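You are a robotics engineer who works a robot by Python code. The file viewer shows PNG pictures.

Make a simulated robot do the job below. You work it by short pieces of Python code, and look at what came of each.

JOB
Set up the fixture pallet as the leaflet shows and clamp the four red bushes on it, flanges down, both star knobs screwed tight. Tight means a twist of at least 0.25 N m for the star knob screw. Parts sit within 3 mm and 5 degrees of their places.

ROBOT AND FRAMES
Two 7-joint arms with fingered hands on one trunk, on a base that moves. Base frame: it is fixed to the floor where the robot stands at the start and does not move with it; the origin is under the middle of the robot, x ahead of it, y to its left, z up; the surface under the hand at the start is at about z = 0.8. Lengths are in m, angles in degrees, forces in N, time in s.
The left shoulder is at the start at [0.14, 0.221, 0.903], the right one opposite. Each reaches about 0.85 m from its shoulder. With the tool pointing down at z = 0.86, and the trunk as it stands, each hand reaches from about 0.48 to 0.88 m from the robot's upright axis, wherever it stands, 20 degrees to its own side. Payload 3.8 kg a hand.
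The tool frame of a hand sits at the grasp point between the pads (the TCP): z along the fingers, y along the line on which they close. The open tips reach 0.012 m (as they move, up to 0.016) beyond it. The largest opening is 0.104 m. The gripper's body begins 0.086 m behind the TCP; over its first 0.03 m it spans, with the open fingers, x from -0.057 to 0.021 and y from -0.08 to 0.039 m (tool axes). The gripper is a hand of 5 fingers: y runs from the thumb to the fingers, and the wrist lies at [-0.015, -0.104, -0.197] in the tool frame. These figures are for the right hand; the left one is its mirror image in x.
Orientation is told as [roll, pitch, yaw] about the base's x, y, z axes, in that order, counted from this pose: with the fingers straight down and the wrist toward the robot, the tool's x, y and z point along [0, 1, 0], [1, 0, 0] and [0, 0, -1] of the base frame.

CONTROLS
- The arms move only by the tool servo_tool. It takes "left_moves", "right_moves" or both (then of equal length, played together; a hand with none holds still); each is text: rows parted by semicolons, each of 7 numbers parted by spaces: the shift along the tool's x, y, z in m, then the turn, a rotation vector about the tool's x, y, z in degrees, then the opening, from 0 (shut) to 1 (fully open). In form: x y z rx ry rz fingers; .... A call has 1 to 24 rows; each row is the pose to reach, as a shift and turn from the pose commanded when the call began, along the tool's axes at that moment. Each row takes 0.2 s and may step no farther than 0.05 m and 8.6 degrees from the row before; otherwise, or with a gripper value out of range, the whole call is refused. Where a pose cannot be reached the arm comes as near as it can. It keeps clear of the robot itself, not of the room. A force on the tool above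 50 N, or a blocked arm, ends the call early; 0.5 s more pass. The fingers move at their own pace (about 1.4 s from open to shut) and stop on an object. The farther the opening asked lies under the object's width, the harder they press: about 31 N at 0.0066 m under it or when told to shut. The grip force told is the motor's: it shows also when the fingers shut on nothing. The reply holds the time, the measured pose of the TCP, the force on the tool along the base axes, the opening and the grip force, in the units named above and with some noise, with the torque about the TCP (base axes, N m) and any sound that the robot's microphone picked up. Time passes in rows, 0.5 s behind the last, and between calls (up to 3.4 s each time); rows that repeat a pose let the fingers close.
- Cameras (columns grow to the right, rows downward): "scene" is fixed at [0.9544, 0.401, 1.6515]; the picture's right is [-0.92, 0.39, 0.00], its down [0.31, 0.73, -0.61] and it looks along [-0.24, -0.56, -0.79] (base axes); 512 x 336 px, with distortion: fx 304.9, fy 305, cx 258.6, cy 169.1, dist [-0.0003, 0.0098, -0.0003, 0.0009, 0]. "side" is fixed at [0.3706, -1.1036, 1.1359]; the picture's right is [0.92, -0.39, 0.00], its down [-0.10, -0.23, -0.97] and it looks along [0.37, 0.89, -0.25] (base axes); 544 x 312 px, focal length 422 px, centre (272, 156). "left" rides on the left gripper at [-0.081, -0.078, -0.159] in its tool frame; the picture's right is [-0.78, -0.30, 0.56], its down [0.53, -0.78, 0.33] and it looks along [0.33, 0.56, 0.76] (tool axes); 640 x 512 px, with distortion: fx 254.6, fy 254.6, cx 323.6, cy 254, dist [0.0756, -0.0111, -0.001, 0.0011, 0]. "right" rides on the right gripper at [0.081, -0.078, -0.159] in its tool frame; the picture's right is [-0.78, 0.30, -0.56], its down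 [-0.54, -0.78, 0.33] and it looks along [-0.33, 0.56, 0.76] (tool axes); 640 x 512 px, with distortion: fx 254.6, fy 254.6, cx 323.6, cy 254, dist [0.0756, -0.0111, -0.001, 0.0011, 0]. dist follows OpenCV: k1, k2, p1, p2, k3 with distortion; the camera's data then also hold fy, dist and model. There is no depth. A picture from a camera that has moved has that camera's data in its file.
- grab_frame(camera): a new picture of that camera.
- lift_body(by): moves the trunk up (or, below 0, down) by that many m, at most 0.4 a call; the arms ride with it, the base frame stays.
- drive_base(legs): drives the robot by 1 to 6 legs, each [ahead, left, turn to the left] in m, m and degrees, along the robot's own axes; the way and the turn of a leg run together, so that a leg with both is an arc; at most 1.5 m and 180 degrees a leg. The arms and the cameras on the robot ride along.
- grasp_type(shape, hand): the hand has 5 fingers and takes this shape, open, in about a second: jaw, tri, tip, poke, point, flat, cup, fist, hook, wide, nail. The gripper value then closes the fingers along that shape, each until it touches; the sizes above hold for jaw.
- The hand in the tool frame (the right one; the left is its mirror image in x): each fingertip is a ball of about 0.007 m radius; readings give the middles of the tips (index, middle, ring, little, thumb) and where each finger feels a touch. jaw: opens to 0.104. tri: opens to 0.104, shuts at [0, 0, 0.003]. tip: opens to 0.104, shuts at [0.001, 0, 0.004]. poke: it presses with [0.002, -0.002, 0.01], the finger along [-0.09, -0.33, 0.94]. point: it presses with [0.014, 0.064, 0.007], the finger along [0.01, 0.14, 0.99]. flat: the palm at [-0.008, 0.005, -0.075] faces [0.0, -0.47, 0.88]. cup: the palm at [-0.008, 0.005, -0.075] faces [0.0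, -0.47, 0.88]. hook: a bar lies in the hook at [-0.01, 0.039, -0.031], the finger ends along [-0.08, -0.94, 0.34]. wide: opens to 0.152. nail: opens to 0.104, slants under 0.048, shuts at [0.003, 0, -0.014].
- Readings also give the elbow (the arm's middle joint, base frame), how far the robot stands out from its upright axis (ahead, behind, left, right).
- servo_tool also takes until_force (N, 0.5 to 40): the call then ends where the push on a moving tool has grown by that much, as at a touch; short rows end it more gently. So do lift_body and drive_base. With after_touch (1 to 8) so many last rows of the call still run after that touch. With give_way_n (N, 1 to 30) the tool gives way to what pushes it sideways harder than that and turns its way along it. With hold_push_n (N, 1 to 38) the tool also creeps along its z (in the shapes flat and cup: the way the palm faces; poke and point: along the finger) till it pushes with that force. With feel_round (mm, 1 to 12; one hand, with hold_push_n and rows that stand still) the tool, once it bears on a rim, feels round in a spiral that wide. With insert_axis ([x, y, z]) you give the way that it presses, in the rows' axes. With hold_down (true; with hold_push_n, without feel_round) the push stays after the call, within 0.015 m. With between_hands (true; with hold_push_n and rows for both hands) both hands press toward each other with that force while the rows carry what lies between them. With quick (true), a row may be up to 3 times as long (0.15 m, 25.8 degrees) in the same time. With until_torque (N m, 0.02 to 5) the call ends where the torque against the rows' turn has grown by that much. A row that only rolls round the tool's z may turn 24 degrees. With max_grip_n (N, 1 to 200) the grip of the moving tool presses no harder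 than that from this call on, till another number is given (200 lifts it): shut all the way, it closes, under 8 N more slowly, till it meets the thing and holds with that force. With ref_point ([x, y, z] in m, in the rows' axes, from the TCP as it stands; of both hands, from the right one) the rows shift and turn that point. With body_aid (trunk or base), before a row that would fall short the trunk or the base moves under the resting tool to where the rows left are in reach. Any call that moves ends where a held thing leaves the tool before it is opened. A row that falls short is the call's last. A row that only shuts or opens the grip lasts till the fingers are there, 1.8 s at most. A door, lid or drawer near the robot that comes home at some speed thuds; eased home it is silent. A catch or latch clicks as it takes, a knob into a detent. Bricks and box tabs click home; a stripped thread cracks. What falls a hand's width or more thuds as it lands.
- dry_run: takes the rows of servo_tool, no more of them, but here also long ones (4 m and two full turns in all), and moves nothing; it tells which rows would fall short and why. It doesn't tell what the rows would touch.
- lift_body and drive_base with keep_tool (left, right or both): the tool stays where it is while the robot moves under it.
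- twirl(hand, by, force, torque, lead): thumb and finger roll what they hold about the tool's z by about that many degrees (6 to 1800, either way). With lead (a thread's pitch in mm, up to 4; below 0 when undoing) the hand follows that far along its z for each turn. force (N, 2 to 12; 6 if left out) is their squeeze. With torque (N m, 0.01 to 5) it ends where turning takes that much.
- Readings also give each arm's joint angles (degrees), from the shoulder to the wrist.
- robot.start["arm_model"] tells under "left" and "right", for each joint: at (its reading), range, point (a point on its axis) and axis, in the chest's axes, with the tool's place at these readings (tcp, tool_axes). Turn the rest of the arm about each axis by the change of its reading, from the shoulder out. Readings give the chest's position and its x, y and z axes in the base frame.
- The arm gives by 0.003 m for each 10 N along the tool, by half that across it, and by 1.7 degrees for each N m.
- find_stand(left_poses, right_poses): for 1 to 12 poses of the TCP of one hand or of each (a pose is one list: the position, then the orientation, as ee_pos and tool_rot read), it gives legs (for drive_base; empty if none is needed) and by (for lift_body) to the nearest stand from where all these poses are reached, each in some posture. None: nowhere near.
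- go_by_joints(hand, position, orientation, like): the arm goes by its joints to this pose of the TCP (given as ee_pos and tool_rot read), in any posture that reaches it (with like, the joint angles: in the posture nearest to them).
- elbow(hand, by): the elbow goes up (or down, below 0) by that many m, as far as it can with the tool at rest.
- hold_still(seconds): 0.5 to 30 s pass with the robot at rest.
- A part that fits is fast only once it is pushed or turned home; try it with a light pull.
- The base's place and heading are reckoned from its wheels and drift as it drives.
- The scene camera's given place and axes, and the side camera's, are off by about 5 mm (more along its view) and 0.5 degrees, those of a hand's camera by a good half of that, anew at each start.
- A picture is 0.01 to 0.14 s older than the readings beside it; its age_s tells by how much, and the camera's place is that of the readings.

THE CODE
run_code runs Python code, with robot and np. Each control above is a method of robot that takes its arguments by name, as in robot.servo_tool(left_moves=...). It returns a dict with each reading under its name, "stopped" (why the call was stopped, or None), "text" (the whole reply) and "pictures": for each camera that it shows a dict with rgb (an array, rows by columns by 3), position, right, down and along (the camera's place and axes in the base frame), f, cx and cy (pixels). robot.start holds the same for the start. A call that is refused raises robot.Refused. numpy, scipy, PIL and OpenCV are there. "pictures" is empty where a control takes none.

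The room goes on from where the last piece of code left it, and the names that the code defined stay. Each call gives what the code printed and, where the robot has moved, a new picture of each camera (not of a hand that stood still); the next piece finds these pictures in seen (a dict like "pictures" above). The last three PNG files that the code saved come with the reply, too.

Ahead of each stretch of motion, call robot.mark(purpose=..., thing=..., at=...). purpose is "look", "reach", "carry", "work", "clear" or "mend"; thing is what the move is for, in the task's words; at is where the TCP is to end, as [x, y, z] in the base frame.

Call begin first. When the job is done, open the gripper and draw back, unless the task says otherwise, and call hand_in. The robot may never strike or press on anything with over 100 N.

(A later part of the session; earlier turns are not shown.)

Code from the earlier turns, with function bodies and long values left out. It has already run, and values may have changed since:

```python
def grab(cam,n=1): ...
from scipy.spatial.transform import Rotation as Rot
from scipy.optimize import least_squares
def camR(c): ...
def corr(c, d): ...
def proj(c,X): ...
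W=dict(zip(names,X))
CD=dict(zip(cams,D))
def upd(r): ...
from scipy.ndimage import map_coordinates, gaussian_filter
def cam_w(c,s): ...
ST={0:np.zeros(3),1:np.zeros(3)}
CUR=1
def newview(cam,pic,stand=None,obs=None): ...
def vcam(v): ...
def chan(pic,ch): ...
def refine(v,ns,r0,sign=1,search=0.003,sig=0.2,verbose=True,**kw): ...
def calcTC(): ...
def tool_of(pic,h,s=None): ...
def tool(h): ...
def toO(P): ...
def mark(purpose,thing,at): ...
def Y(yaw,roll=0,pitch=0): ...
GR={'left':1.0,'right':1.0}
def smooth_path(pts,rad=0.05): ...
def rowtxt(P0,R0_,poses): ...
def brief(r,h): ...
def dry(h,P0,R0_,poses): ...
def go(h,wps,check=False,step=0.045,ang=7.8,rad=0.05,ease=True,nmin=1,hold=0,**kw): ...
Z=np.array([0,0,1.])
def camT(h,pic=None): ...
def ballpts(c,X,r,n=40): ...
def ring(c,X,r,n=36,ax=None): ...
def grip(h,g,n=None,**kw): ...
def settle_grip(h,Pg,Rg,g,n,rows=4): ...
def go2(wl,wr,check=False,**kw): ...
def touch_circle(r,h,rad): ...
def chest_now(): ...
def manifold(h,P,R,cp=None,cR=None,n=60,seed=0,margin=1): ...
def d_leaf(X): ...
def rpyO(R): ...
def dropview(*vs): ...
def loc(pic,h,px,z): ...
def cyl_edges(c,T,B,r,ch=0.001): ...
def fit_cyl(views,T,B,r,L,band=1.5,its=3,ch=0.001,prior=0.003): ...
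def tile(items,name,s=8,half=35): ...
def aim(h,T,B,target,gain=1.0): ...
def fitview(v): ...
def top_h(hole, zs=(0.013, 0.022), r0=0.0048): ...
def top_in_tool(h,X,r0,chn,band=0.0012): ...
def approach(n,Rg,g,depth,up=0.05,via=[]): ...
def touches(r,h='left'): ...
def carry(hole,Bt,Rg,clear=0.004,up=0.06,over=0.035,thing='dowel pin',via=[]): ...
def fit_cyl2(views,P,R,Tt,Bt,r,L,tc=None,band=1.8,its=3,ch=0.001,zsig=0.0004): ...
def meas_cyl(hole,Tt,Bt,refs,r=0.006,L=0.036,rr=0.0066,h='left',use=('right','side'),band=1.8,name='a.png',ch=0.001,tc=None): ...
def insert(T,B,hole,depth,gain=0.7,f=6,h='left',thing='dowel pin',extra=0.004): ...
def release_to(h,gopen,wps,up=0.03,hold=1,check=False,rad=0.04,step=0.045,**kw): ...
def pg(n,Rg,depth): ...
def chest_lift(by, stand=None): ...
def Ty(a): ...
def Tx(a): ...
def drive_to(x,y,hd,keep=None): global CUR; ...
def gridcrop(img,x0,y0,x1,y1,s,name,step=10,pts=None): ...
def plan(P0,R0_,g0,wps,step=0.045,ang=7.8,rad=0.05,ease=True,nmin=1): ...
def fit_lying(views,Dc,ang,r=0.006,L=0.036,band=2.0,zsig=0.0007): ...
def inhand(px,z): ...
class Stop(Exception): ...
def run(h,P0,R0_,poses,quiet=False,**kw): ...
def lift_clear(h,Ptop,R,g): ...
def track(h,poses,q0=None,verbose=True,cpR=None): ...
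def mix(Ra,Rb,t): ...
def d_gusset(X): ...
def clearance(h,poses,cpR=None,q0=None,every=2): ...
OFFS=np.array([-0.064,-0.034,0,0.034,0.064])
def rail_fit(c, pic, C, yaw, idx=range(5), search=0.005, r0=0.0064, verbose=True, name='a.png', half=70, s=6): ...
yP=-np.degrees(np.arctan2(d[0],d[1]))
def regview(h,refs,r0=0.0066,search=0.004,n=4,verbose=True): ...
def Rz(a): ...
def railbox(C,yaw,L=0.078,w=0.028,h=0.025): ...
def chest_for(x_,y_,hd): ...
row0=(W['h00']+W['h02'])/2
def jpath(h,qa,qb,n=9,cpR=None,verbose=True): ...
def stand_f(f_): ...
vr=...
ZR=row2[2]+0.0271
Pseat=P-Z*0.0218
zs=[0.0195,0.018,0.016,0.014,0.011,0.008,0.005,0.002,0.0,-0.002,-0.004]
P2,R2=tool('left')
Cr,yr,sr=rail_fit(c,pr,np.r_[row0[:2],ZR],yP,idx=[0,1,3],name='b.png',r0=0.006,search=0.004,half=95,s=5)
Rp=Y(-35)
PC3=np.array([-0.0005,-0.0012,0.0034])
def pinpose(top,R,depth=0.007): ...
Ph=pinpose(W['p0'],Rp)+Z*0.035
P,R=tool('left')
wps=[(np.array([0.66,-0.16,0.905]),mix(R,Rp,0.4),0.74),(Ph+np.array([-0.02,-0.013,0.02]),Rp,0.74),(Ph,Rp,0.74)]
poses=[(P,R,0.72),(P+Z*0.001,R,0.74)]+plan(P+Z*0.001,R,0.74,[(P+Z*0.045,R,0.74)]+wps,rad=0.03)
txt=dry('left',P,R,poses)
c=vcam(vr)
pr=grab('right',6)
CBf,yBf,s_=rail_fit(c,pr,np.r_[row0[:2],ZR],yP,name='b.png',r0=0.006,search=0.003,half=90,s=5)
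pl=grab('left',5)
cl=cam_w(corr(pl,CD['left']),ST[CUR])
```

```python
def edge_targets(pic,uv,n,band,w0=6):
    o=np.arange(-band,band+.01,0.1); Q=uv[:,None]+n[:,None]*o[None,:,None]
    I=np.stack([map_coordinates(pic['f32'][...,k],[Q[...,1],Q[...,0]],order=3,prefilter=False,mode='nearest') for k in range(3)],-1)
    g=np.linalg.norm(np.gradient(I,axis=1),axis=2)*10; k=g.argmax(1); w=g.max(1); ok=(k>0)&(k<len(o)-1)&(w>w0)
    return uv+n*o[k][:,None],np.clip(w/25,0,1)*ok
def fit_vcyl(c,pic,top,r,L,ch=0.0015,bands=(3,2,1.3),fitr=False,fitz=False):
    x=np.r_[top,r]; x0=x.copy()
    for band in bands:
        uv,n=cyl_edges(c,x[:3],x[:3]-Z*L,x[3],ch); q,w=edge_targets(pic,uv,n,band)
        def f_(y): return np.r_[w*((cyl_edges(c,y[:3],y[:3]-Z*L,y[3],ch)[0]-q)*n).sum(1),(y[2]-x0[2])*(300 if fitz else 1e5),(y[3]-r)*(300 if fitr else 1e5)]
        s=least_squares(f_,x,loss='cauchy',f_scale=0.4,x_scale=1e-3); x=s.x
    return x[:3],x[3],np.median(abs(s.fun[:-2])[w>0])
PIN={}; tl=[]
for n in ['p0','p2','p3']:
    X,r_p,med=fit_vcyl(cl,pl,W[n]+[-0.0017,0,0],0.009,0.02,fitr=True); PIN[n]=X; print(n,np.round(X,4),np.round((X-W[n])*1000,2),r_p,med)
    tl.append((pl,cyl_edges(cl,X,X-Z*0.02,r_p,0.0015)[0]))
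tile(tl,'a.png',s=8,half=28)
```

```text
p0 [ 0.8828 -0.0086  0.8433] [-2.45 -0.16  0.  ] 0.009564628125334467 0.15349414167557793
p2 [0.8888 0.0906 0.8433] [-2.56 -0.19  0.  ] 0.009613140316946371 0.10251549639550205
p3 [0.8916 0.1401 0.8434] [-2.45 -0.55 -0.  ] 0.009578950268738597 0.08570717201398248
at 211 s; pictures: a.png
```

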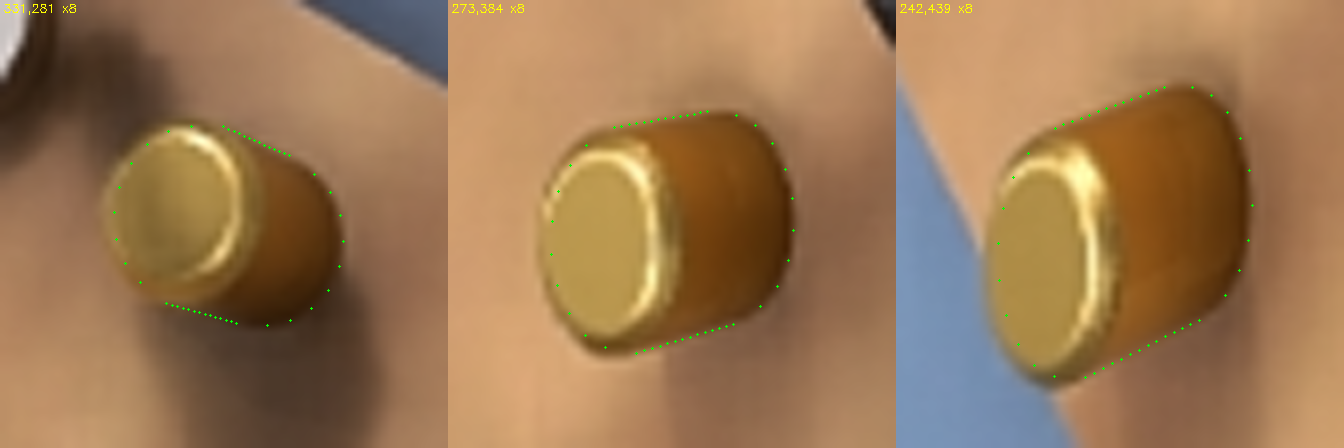

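```python
def fit_pin(views,base,r,L,ch=0.002,bands=(2.5,1.8,1.2),free=(0,0,0)):
    # base: centre of the cylinder's foot; free=(z,r,L)
    x=np.r_[base,r,L]; x0=x.copy()
    for band in bands:
        tg=[]
        for c,pic in views:
            uv,n=cyl_edges(c,x[:3]+Z*x[4],x[:3],x[3],ch); q,w=edge_targets(pic,uv,n,band); tg.append((q,n,w))
        def f_(y): return np.concatenate([w*((cyl_edges(c,y[:3]+Z*y[4],y[:3],y[3],ch)[0]-q)*n).sum(1) for (c,_),(q,n,w) in zip(views,tg)]+[(y[2:]-x0[2:])*np.where(free,100,1e5)])
        s=least_squares(f_,x,loss='cauchy',f_scale=0.4,x_scale=1e-3); x=s.x
    return x[:3],x[3],x[4],np.median(abs(s.fun[:-3]))
print([np.round(W[k],4) for k in ['tray_c0','tray_c1','tray_c2','tray_c3']])
tl=[]
for n in ['p0','p2','p3']:
    X,r_p,L_p,med=fit_pin([(cl,pl)],np.r_[PIN[n][:2],0.823],0.0096,0.022,free=(0,1,1)); PIN[n]=X+Z*L_p; print(n,np.round(X,4),r_p,L_p,med)
    tl.append((pl,cyl_edges(cl,X+Z*L_p,X,r_p,0.002)[0]))
tile(tl,'a.png',s=8,half=28)
V0=(cl,pl)
Rp=Y(-35)
Pg=pinpose(PIN['p0'],Rp,0.008); mark('reach','brass pin',Pg)
r=go('left',[(Pg+Z*0.018,Rp,0.5),(Pg,Rp,0.36)],step=0.014,rad=0.008,max_grip_n=6)
P,R=tool('left'); print(np.round((P-Pg)*1000,1))
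pl=grab('left',5); cl=cam_w(corr(pl,CD['left']),ST[CUR])
X,r_p,L_p,med=fit_pin([V0,(cl,pl)],np.r_[PIN['p0'][:2],0.823],0.0096,0.022,free=(1,1,1)); print(np.round(X,4),r_p,L_p,med)
X1,r1,L1,med=fit_pin([(cl,pl)],np.r_[PIN['p0'][:2],0.823],0.0096,0.022,free=(0,1,1)); print(np.round(X1,4),r1,L1,med,'top in tool',np.round(R.T@(X1+Z*L1-P)*1000,1))
tile([(pl,cyl_edges(cl,X1+Z*L1,X1,r1,0.002)[0])],'b.png',s=8,half=50)
```

```text
[array([ 0.8084, -0.0298,  0.824 ]), array([ 0.9566, -0.0387,  0.8239]), array([0.9683, 0.1616, 0.824 ]), array([0.8211, 0.1689, 0.824 ])]
p0 [ 0.8825 -0.0086  0.823 ] 0.009534586562165178 0.023320418391572683 0.11307938474580362
p2 [0.8886 0.0904 0.823 ] 0.009571191132622264 0.02342746864119941 0.0988241481454288
p3 [0.8916 0.14   0.823 ] 0.009581690264493781 0.02298633673367817 0.10920448523993229
t=213.4 stop=None P=[ 0.8831 -0.011   0.8417] rpy=[ -0.1   0.2 -35. ] F=[-0.3, 0.0, -0.5] T=[0.01, 0.0, 0.0] gap=0.0413 gf=0.1 q=[91.1, 55.9, -91.4, 86.2, 68.2, -47.6, 29.8] elb=[0.6026, 0.3204, 1.0895]
   | left joints allow a turn about the tool's z of: [80.0, -120.0]
[-0.7 -2.1  0. ]
[ 0.8862 -0.0079  0.8153] 0.009700415530491908 0.0234540413341922 0.1904059707226073
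[ 0.8811 -0.0091  0.823 ] 0.008903086616978341 0.023036878726450216 0.0896718227612297 top in tool [ 0.4 -2.7 -4.3]
at 213 s; pictures: scene, left, side, a.png, b.png
```

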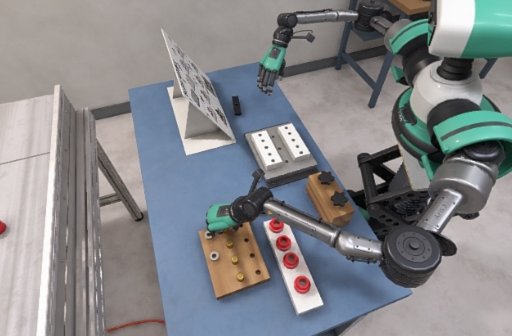

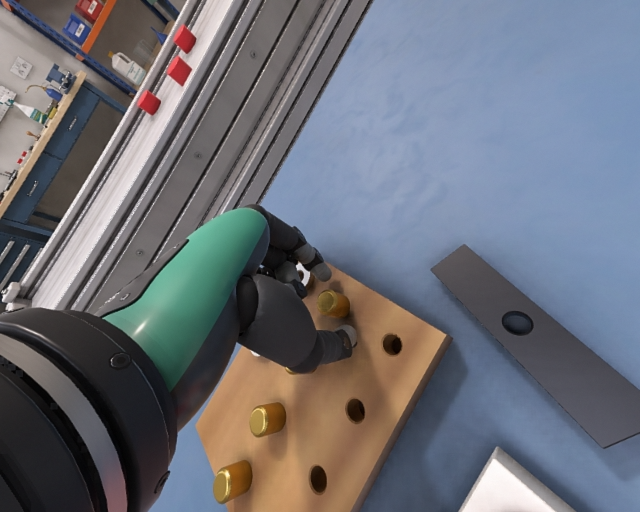

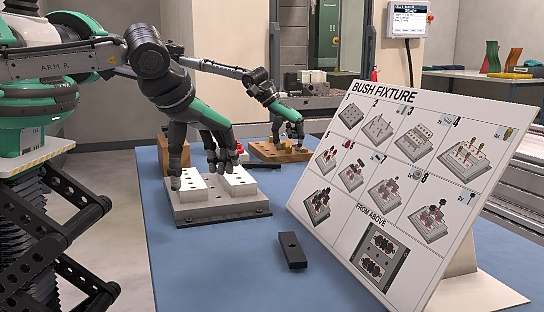

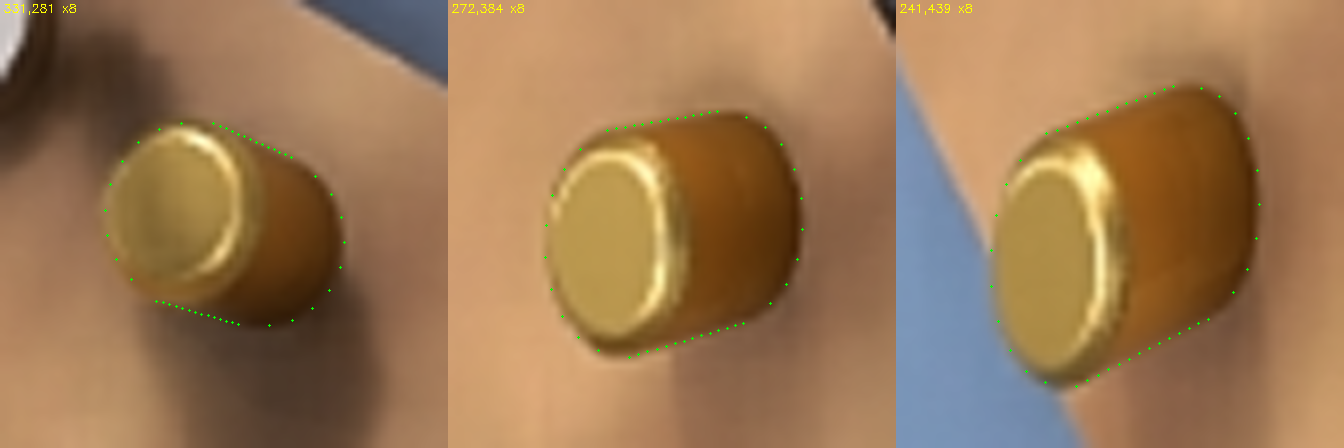

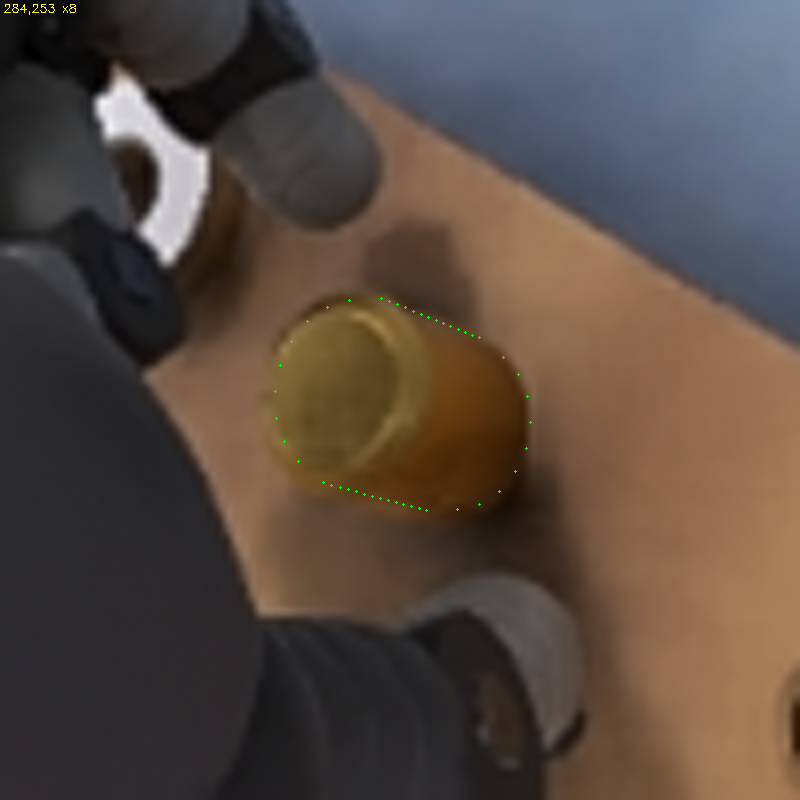

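```python
Pg=P+R@np.array([0.0011,-0.0016,0.0008])
r=run('left',P,R,[(Pg,Rp,0.33),(Pg,Rp,0.0)]+[(Pg,Rp,0.0)]*3,max_grip_n=6)
P,R=tool('left'); print(np.round((P-Pg)*1000,1),r['left_fingertips'])
```

```text
t=215.9 stop=None P=[ 0.8835 -0.0105  0.8411] rpy=[ -0.   0. -35.] F=[0.1, 0.7, -0.1] T=[-0.01, -0.01, -0.03] gap=0.0158 gf=6.4 q=[91.0, 56.2, -91.4, 86.5, 68.1, -47.4, 29.7] elb=[0.6015, 0.3193, 1.0914]
   | left_mean force: [0.03, 0.15, -0.07]
   | left_touch: [[-0.0004, 0.0094, 0.0043], -, -, -, [0.0001, -0.0088, 0.0031]]
   | right_mean force: [0.1, -0.1, -0.21]
   | left joints allow a turn about the tool's z of: [80.0, -120.0]
[ 1.2 -1.3  0.2] [[0.0001, 0.0137, 0.0045], [0.0077, -0.0025, -0.0565], [0.0248, -0.0069, -0.0637], [0.0351, -0.007, -0.0685], [0.0001, -0.0149, 0.0033]]
at 216 s; pictures: scene, left, side
```

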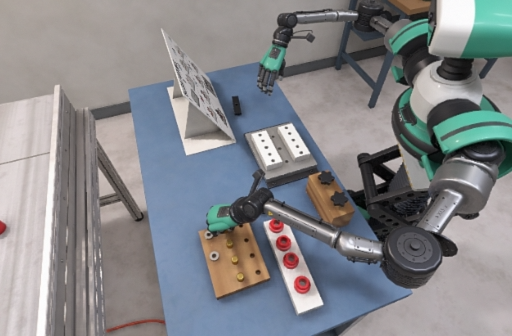

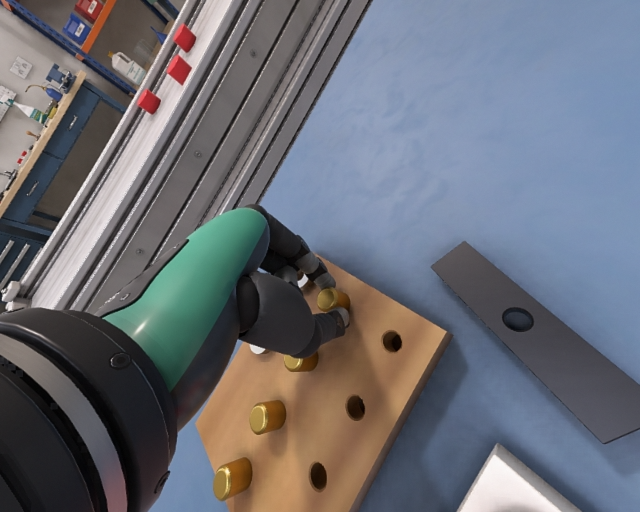

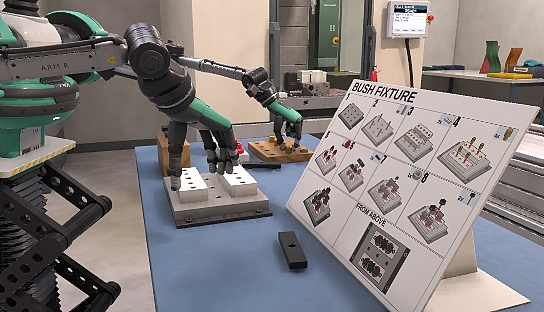

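```python
def carry_pin(hole,hover=0.026,Rg=None):
    Rg=Rp if Rg is None else Rg
    P,R=tool('left'); zb=P[2]-0.8235
    Ph=hole+Z*(hover+zb)-(Rg@np.array([-0.0003,-0.0006,0]))
    mark('carry','brass pin',Ph)
    top=max(Ph[2]+0.012,0.912)
    poses=[(P+Z*z,R,0) for z in (0.002,0.007,0.015,0.025)]+plan(P+Z*0.025,R,0,[(np.r_[P[:2],top-0.005],R,0),(np.r_[Ph[:2]+(P-Ph)[:2]*0.06,top],Rg,0),(Ph,Rg,0)],rad=0.03,step=0.04)
    return run('left',P,R,poses,max_grip_n=6),zb
r,zb=carry_pin(W['fA1'])
P,R=tool('left'); pl=grab('left',5); cl=cam_w(corr(pl,CD['left']),ST[CUR]); pr=grab('right',5); cr=vcam(vr)
Hb=P+R@np.array([-0.0003,-0.0006,zb])
tile([(p,np.vstack([cyl_edges(c,Hb+Z*0.023,Hb,0.0096,0.002)[0],cyl_edges(c,Hb,Hb-Z*0.02,0.006)[0],ring(c,W['fA1'],0.006)[::2]])) for c,p in [(cl,pl),(cr,pr)]],'a.png',s=8,half=42)
```

```text
t=219.8 stop=None P=[ 0.6424 -0.2671  0.8971] rpy=[  0.1  -0.4 -34.9] F=[0.6, 0.4, -1.4] T=[-0.02, -0.02, 0.01] gap=0.0158 gf=5.9 q=[98.8, 18.5, -92.9, 98.4, 52.3, -76.2, 76.5] elb=[0.6253, 0.1295, 1.1147]
   | left_touch: [[0.0, 0.0096, 0.004], -, -, -, [0.0012, -0.0089, 0.0028]]
   | left joints allow a turn about the tool's z of: [140.0, -100.0]
at 220 s; pictures: scene, left, side, a.png
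```

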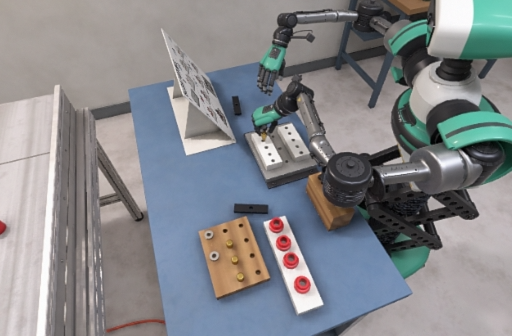

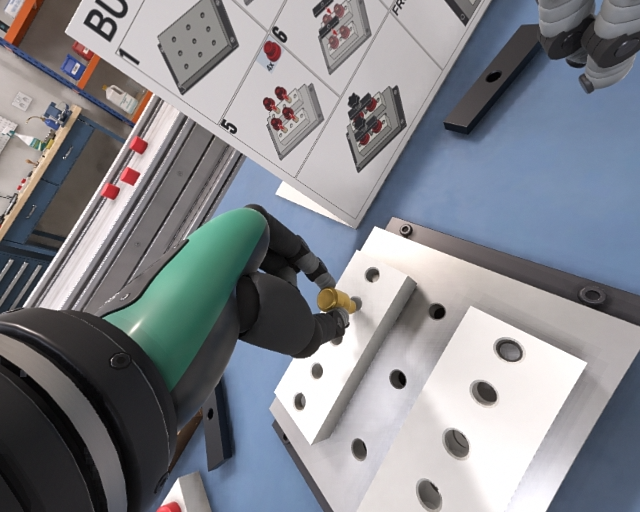

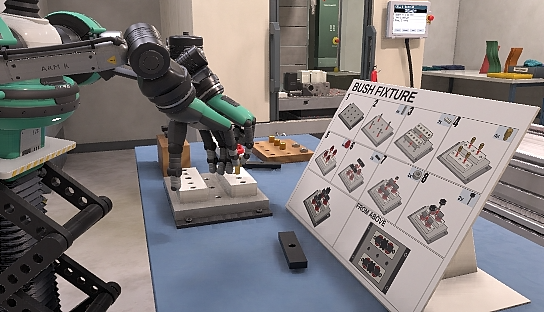

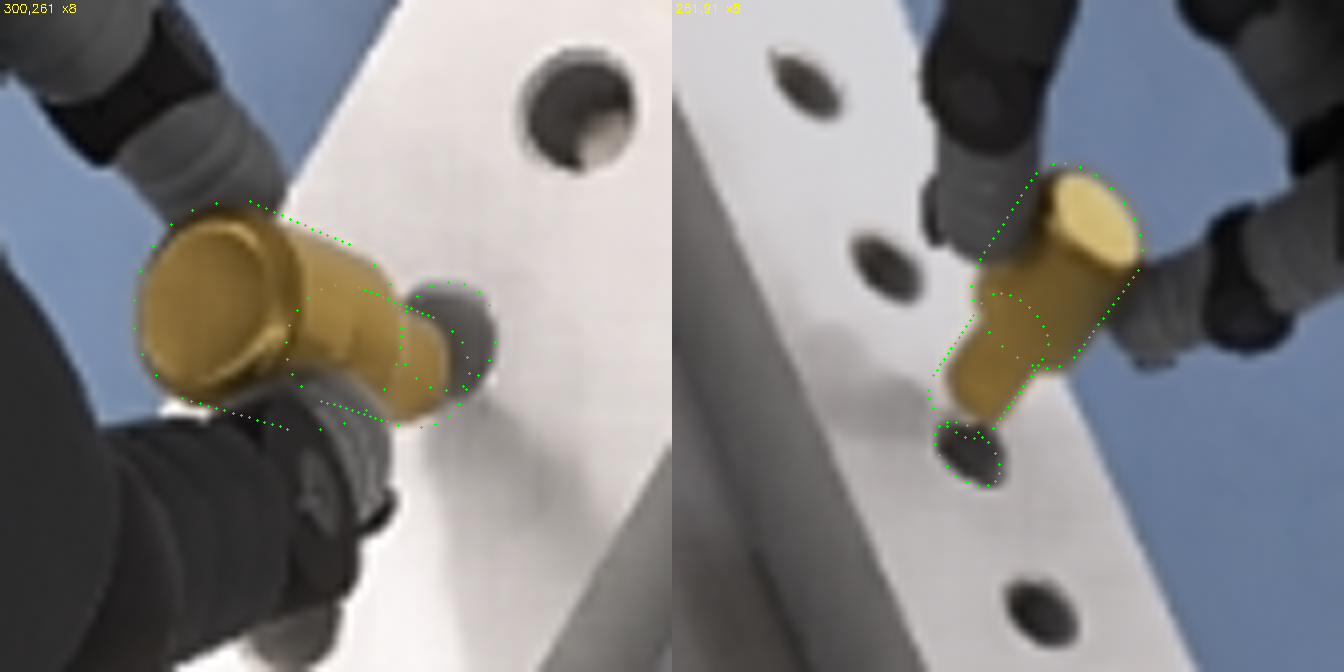

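```python
def yel(pic):
    if 'yel' not in pic:
        a=pic['rgb'].astype(float); pic['yel']=gaussian_filter((a[...,0]+a[...,1])/2-a[...,2],0.5)
    return pic['yel']
def pin_edges(c,B,ax,d):
    rh,Lh,rs,Ls=d; Hb=B+ax*Ls; T_=Hb+ax*Lh
    u1,n1=cyl_edges(c,T_,Hb,rh,0.002); u2,n2=cyl_edges(c,Hb,B,rs,0.0012)
    k1=list(range(28))+list(range(29,46,2)); k2=list(range(0,12))+list(range(28,46,2))
    return np.vstack([u1[k1],u2[k2]]),np.vstack([n1[k1],n2[k2]])
PD=np.array([0.0091,0.022,0.0057,0.017])
def fit_spin(views,B,ax=Z,free=False,bands=(3,2,1.3),zs=0.0007):
    x=np.r_[B,ax[:2]/ax[2],PD]; x0=x.copy()
    def mk(y): a=np.r_[y[3:5],1]; return y[:3],a/np.linalg.norm(a),y[5:]
    for band in bands:
        tg=[]
        for c,pic in views:
            uv,n=pin_edges(c,*mk(x)); o=np.arange(-band,band+.01,0.1); Q=uv[:,None]+n[:,None]*o[None,:,None]
            I=map_coordinates(yel(pic),[Q[...,1],Q[...,0]],order=3,mode='nearest'); g=-np.gradient(I,axis=1)*10
            k=g.argmax(1); w=g.max(1); ok=(k>0)&(k<len(o)-1)&(w>6); tg.append((uv+n*o[k][:,None],n,np.clip(w/20,0,1)*ok))
        def f_(y): return np.concatenate([w*((pin_edges(c,*mk(y))[0]-q)*n).sum(1) for (c,_),(q,n,w) in zip(views,tg)]+[(y-x0)/np.r_[0.004,0.004,0.003 if free else zs,0.08,0.08,[0.002 if free else 1e-5]*4]*0.4])
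        s=least_squares(f_,x,loss='soft_l1',f_scale=0.25,x_scale=[1e-3]*3+[0.05]*2+[1e-3]*4); x=s.x
    return mk(x)+(np.median(abs(s.fun[:-9])),)
def regleft(refs_p,refs_r,verbose=False):
    p=grab('left',4); v=newview('left',p); refine(v,refs_p,0.0066,search=0.004,verbose=verbose); refine(v,refs_r,0.0061,search=0.004,verbose=verbose); fitview(v); c=vcam(v)
    P,R=tool_of(p,'left'); ct_=camT('left'); Rv=camR(c)@camR(ct_).T; Pv=c['position']-Rv@ct_['position']
    print('obs',list(v['obs']),'max res px',np.round(max([0]+[np.abs(proj(c,W[k])[0]-v['obs'][k]).max() for k in v['obs']]),2),'dP',np.round((Pv-P)*1000,1),'dR',np.round(np.degrees(Rot.from_matrix(Rv@R.T).as_rotvec()),2))
    dropview(v); return c,p,P,R,Pv,Rv
cl,pl,P,R,Pv,Rv=regleft(['h10','h11','h12'],['fA0','fA3','fA4','fB0','fB1','fB2','fB3'])
B0=Pv+Rv@np.array([-0.0003,-0.0006,zb+0.017])
B,ax,dims,med=fit_spin([(cl,pl),(cr,pr)],B0,free=True); print(np.round((B-W['fA1'])*1000,2),np.round(np.degrees(ax[:2]),1),np.round(dims*1000,2),med,'tool',np.round(Rv.T@(B-Pv)*1000,1))
tile([(p,np.vstack([pin_edges(c,B,ax,dims)[0],ring(c,W['fA1'],0.006)[::2]])) for c,p in [(cl,pl),(cr,pr)]],'a.png',s=8,half=36)
```

```text
obs ['h10', 'h11', 'h12', 'fA3', 'fA4', 'fB0', 'fB1', 'fB2', 'fB3'] max res px 0.52 dP [ 0.2 -0.9  0.5] dR [-0.08 -0.06 -0.17]
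[-2.69  3.4   9.52] [1.2 1.4] [ 9.03 22.38  5.42 15.89] 0.09030813303881285 tool [-0.6 -0.9 33.6]
at 220 s; pictures: a.png
```

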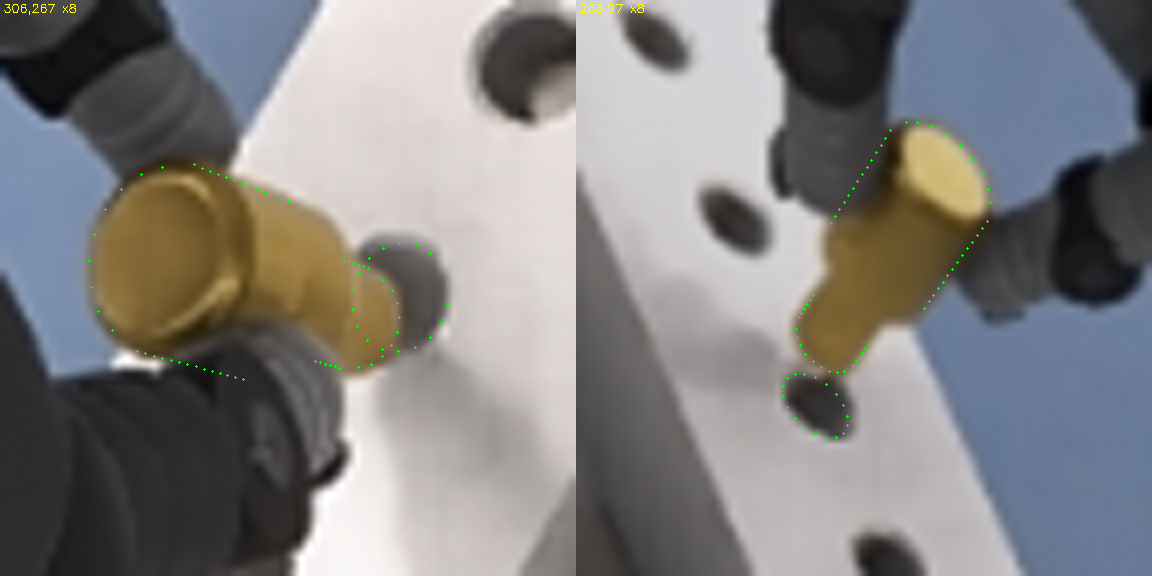

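```python
PD=np.array([0.0091,0.0224,0.0055,0.016])
def put_pin(B,ax,hole,P,R,Pv,gain=0.7,f=4,thing='brass pin',depth=0.016):
    dR=Rot.from_rotvec(gain*Rot.align_vectors([Z],[ax])[0].as_rotvec()).as_matrix()
    Pn=(P-Pv)+hole+dR@(Pv-B); Rn=dR@R; z0=B[2]-hole[2]
    mark('work',thing,Pn-Z*depth)
    zs=[max(z0*0.7,0.003),0.003,0.001]+list(-np.arange(0.001,depth+0.004,0.003))
    r=run('left',P,R,[(Pn+Z*z,Rn,0) for z in zs],until_force=f)
    P2,R2=tool('left'); print('depth mm',np.round((Pn-P2)*1000,1)); return r,(Pn-P2)[2]
r,dep=put_pin(B,ax,W['fA1'],P,R,Pv)
pr=grab('right',4); pl=grab('left',3); cl=cam_w(corr(pl,CD['left']),ST[CUR])
tile([(p,pin_edges(c,W['fA1']-Z*0.016,Z,PD)[0]) for c,p in [(cl,pl),(cr,pr)]],'a.png',s=8,half=36)
```

```text
t=222.4 stop=stopped in row 10 (left hand): the force on the tool changed by as much as was asked; the commanded pose now lies on the row's line, as far along as the tool got P=[ 0.644  -0.2732  0.8714] rpy=[  1.2  -0.7 -35. ] F=[-1.6, -0.4, 0.8] T=[0.01, 0.02, 0.03] gap=0.0142 gf=5.6 q=[96.4, 16.8, -94.6, 96.0, 49.2, -75.0, 76.9] elb=[0.6209, 0.1254, 1.0999]
   | left_touch: [[-0.0001, 0.0082, 0.0023], -, -, -, [-0.0003, -0.0093, 0.0023]]
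   | left joints allow a turn about the tool's z of: [130.0, -100.0]
   | stopped in row 10 (left hand): the force on the tool changed by as much as was asked; the commanded pose now lies on the row's line, as far along as the tool got
depth mm [ 0.6  2.1 16.1]
at 223 s; pictures: scene, left, side, a.png
```

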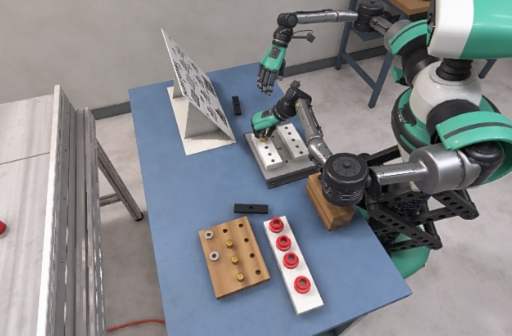

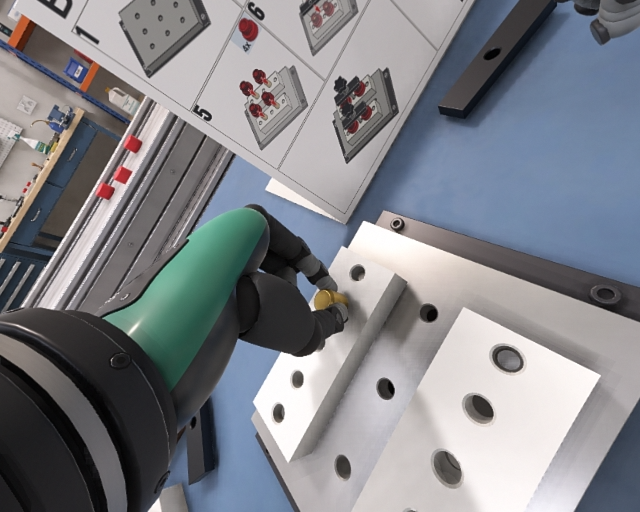

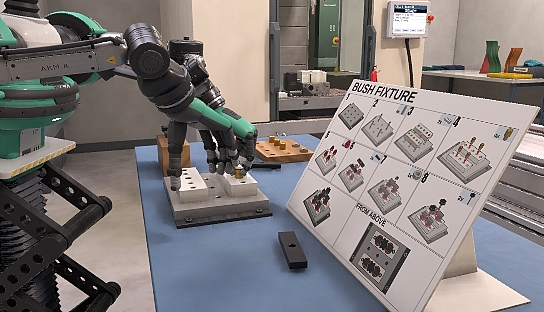

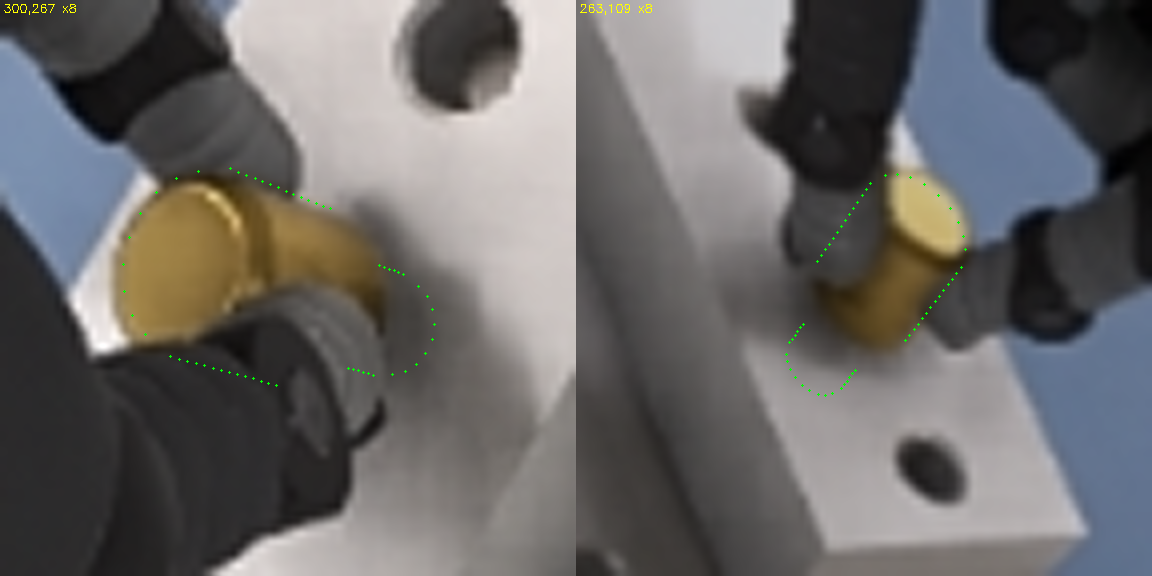

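```python
PIN['p1']=(PIN['p0']+PIN['p2'])/2
def to_pin(n,gopen=0.36):
    Pg=pinpose(PIN[n]+[-0.0007,-0.0003,0],Rp,0.0085); P,R=tool('left'); zt=max(P[2]+0.032,0.905)
    mark('clear','brass pin',np.r_[P[:2],zt])
    poses=[(P,R,0.3),(P+Z*0.002,R,0.33)]+plan(P+Z*0.002,R,0.33,[(np.r_[P[:2],zt],R,gopen),(Pg+Z*0.05,Rp,gopen),(Pg+Z*0.012,Rp,gopen)],rad=0.03)+[(Pg+Z*0.005,Rp,gopen),(Pg+Z*0.001,Rp,gopen),(Pg,Rp,gopen)]
    mark('reach','brass pin',Pg)
    r=run('left',P,R,poses,max_grip_n=6)
    return meas_pin(n)
def meas_pin(n):
    P,R=tool('left'); pl=grab('left',5); cl=cam_w(corr(pl,CD['left']),ST[CUR])
    X1,r1,L1,med=fit_pin([(cl,pl)],np.r_[PIN[n][:2]-[0.0007,0.0003],0.823],0.0094,0.023,bands=(3,2,1.3)); tt=R.T@(X1+Z*L1-P)
    print(np.round(X1,4),'med %.2f'%med,'top in tool',np.round(tt*1000,1),'px',np.round(proj(cl,X1+Z*L1),1))
    tile([(pl,cyl_edges(cl,X1+Z*L1,X1,r1,0.002)[0])],'b.png',s=8,half=40); return tt
tt=to_pin('p1')
```

```text
t=227.5 stop=None P=[0.8889 0.0387 0.8414] rpy=[  0.3   0.3 -35. ] F=[-0.4, 1.1, -0.8] T=[-0.01, -0.01, 0.0] gap=0.0367 gf=0.1 q=[90.7, 62.6, -91.1, 88.3, 71.8, -46.1, 23.5] elb=[0.589, 0.3518, 1.0963]
   | left joints allow a turn about the tool's z of: [80.0, -140.0]
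[0.8848 0.0412 0.823 ] med 0.19 top in tool [-0.3 -4.9 -4.6] px [[327.3 302.8]]
at 228 s; pictures: scene, left, side, b.png
```

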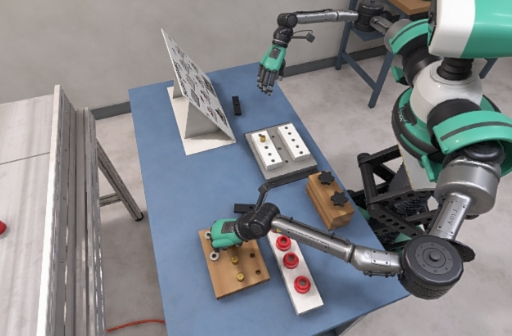

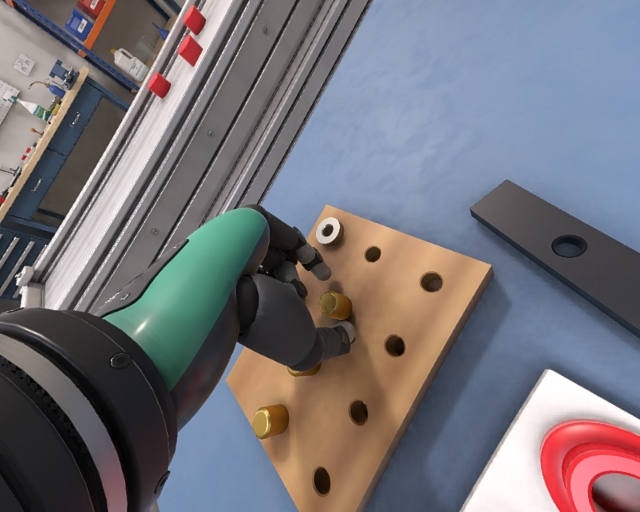

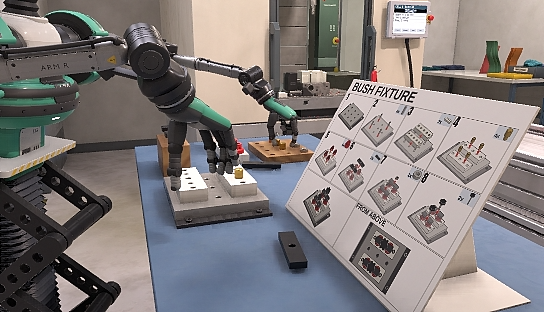

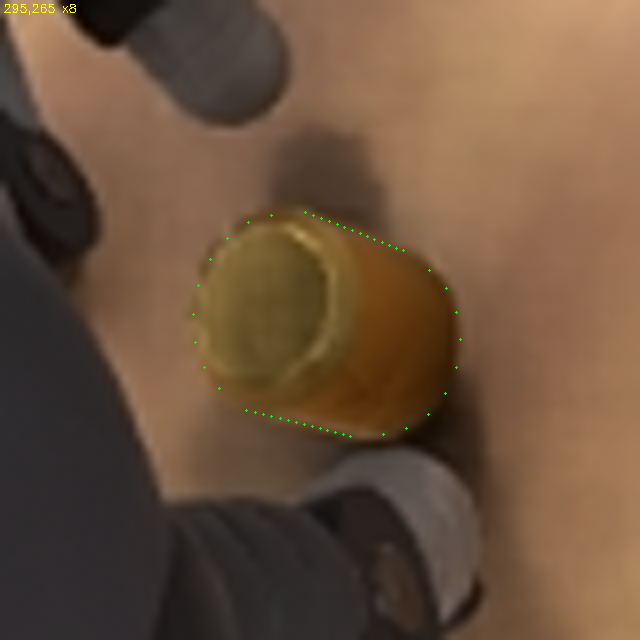

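```python
def pinch_pin(tt,gopen=0.36):
    P,R=tool('left'); d=np.array([tt[0]+0.0003,tt[1]+0.0008,0]); Pg=P+R@d
    r=run('left',P,R,[(Pg,Rp,gopen-0.04),(Pg,Rp,0.0)]+[(Pg,Rp,0.0)]*2,max_grip_n=6)
    t=r['left_touch'] if 'left_touch' in r else None
    print(np.round((tool('left')[0]-Pg)*1000,1),r['left_fingertips'][0],r['left_fingertips'][4])
    return r
def look_pin(hole,zb,refs_r):
    cl,pl,P,R,Pv,Rv=regleft(['h10','h11','h12'],refs_r); pr=grab('right',5)
    B0=Pv+Rv@np.array([-0.0005,-0.0008,zb+0.016])
    B,ax,dims,med=fit_spin([(cl,pl),(cr,pr)],B0); print('off',np.round((B-hole)*1000,2),'tilt',np.round(np.degrees(ax[:2]),1),'med %.2f'%med,'tool',np.round(Rv.T@(B-Pv)*1000,1))
    tile([(p,np.vstack([pin_edges(c,B,ax,dims)[0],ring(c,hole,0.006)[::2]])) for c,p in [(cl,pl),(cr,pr)]],'a.png',s=8,half=36)
    return B,ax,hole,P,R,Pv
r=pinch_pin(tt)
if r['left_gripper_force']>4.5 and 0.012<r['left_finger_gap']<0.02:
    r,zb=carry_pin(W['fA3']+[0.0015,-0.003,0],hover=0.023)
    LP=look_pin(W['fA3'],zb,['fA0','fA2','fA4','fB0','fB1','fB2','fB3','fB4'])
```

```text
t=229.8 stop=None P=[0.8871 0.0402 0.8436] rpy=[ -0.2  -0.  -35.1] F=[1.9, -1.3, 0.5] T=[-0.04, -0.02, -0.01] gap=0.0109 gf=3.3 q=[90.5, 63.5, -90.9, 89.1, 72.2, -45.8, 23.4] elb=[0.5854, 0.3539, 1.0968]
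   | left_mean force: [1.37, -1.3, 0.62]
   | left_touch: [[-0.0001, 0.0093, 0.0054], -, -, -, [0.0009, -0.0099, 0.0027]]
   | right_mean force: [-0.03, 0.09, 0.26]
   | left joints allow a turn about the tool's z of: [80.0, -140.0]
[ 1.5 -0.8  2.2] [0.0, 0.0144, 0.0048] [-0.0001, -0.0176, 0.0027]
at 230 s; pictures: scene, left, side
```

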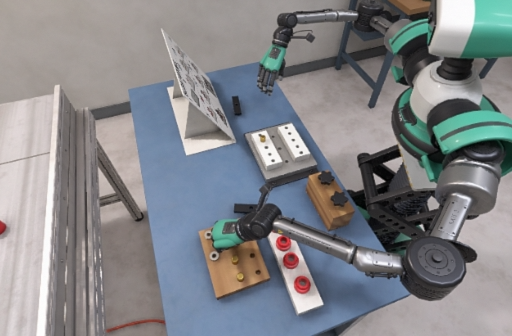

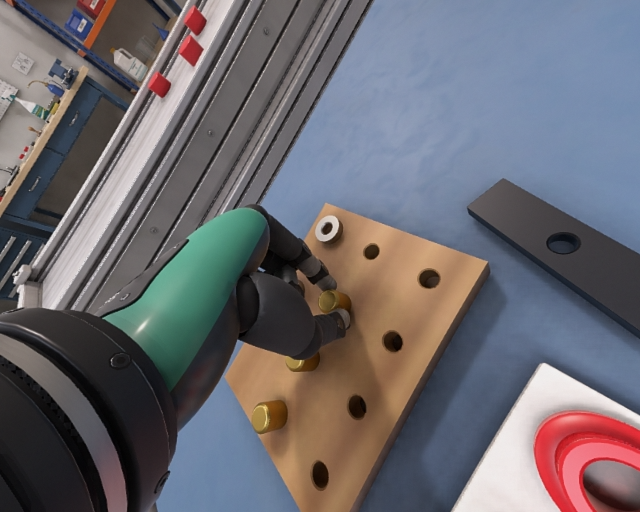

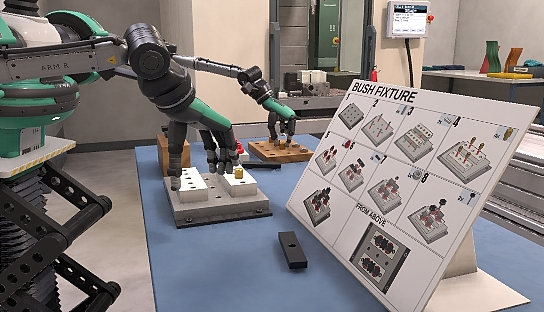

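```python
r,zb=carry_pin(W['fA3']+[0.0015,-0.003,0],hover=0.023)
LP=look_pin(W['fA3'],zb,['fA0','fA2','fA4','fB0','fB1','fB2','fB3','fB4'])
```

```text
t=233.7 stop=None P=[ 0.6486 -0.2062  0.8958] rpy=[ -0.2   0.2 -35.1] F=[-0.8, -0.6, -0.9] T=[-0.02, 0.03, -0.01] gap=0.0142 gf=5.8 q=[97.7, 30.9, -92.2, 110.5, 51.6, -76.4, 75.9] elb=[0.63, 0.1949, 1.1119]
   | left_touch: [[0.0004, 0.0074, 0.0039], -, -, -, [0.0014, -0.0111, 0.0016]]
   | left joints allow a turn about the tool's z of: [210.0, -130.0]
obs ['h10', 'h11', 'h12', 'fA0', 'fB0', 'fB1', 'fB2', 'fB3', 'fB4'] max res px 0.62 dP [0.4 0.2 0.9] dR [ 0.07 -0.01 -0.15]
off [-1.28 -0.46  6.74] tilt [0.7 1. ] med 0.10 tool [ 0.7 -2.2 35.5]
at 234 s; pictures: scene, left, side, a.png
```

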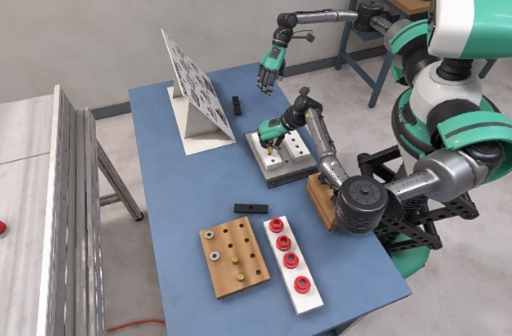

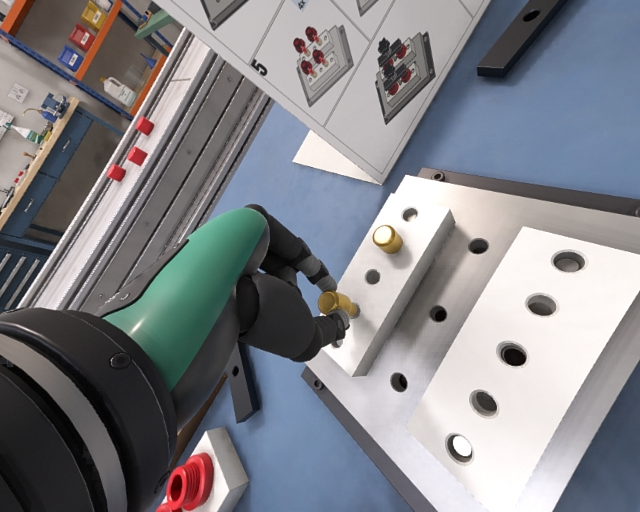

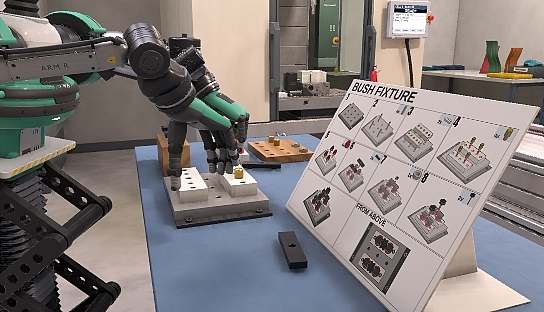

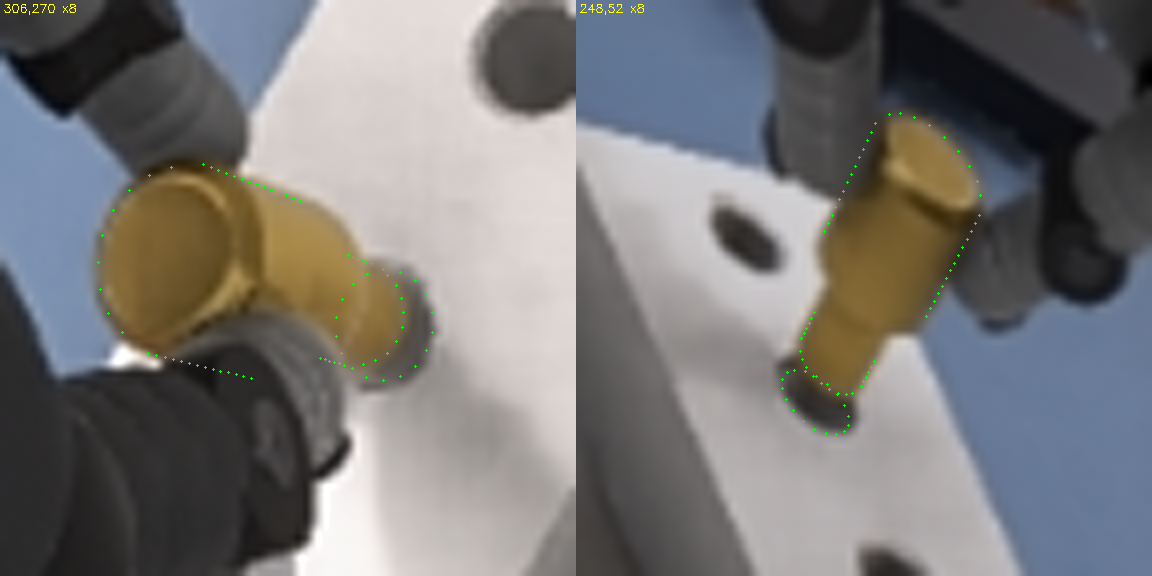

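```python
r,dep=put_pin(*LP)
if dep>0.014:
    PIN['p2b']=PIN['p2'].copy()
    _pp=pinpose
    def pinpose(top,R,depth=0.007): return top-Z*depth-R@PC3+np.array([-0.002,0.001,0])
    tt=to_pin('p2')
```

```text
t=236.6 stop=stopped in row 10 (left hand): the force on the tool changed by as much as was asked; the commanded pose now lies on the row's line, as far along as the tool got P=[ 0.6507 -0.2055  0.8736] rpy=[  1.2  -0.1 -35. ] F=[-0.1, -0.3, 0.7] T=[-0.03, -0.03, 0.02] gap=0.014 gf=6.0 q=[95.6, 29.9, -93.9, 109.5, 48.3, -75.9, 76.5] elb=[0.6323, 0.19, 1.1006]
   | left_touch: [[-0.0001, 0.0067, 0.0043], -, -, -, [0.0, -0.0107, 0.0032]]
   | left joints allow a turn about the tool's z of: [200.0, -120.0]
   | stopped in row 10 (left hand): the force on the tool changed by as much as was asked; the commanded pose now lies on the row's line, as far along as the tool got
depth mm [-1.1 -0.6 15.5]
t=241.7 stop=None P=[0.8869 0.0915 0.8384] rpy=[  0.1   0.3 -35.2] F=[-0.3, -0.1, -1.0] T=[0.0, -0.01, 0.0] gap=0.0372 gf=0.0 q=[89.8, 70.1, -90.8, 90.6, 76.3, -44.0, 16.7] elb=[0.5673, 0.3785, 1.0973]
   | left joints allow a turn about the tool's z of: [80.0, -150.0]
[0.8876 0.0922 0.823 ] med 0.19 top in tool [ 1.   0.2 -7.6] px [[321.7 296.8]]
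at 242 s; pictures: scene, left, side, b.png
```

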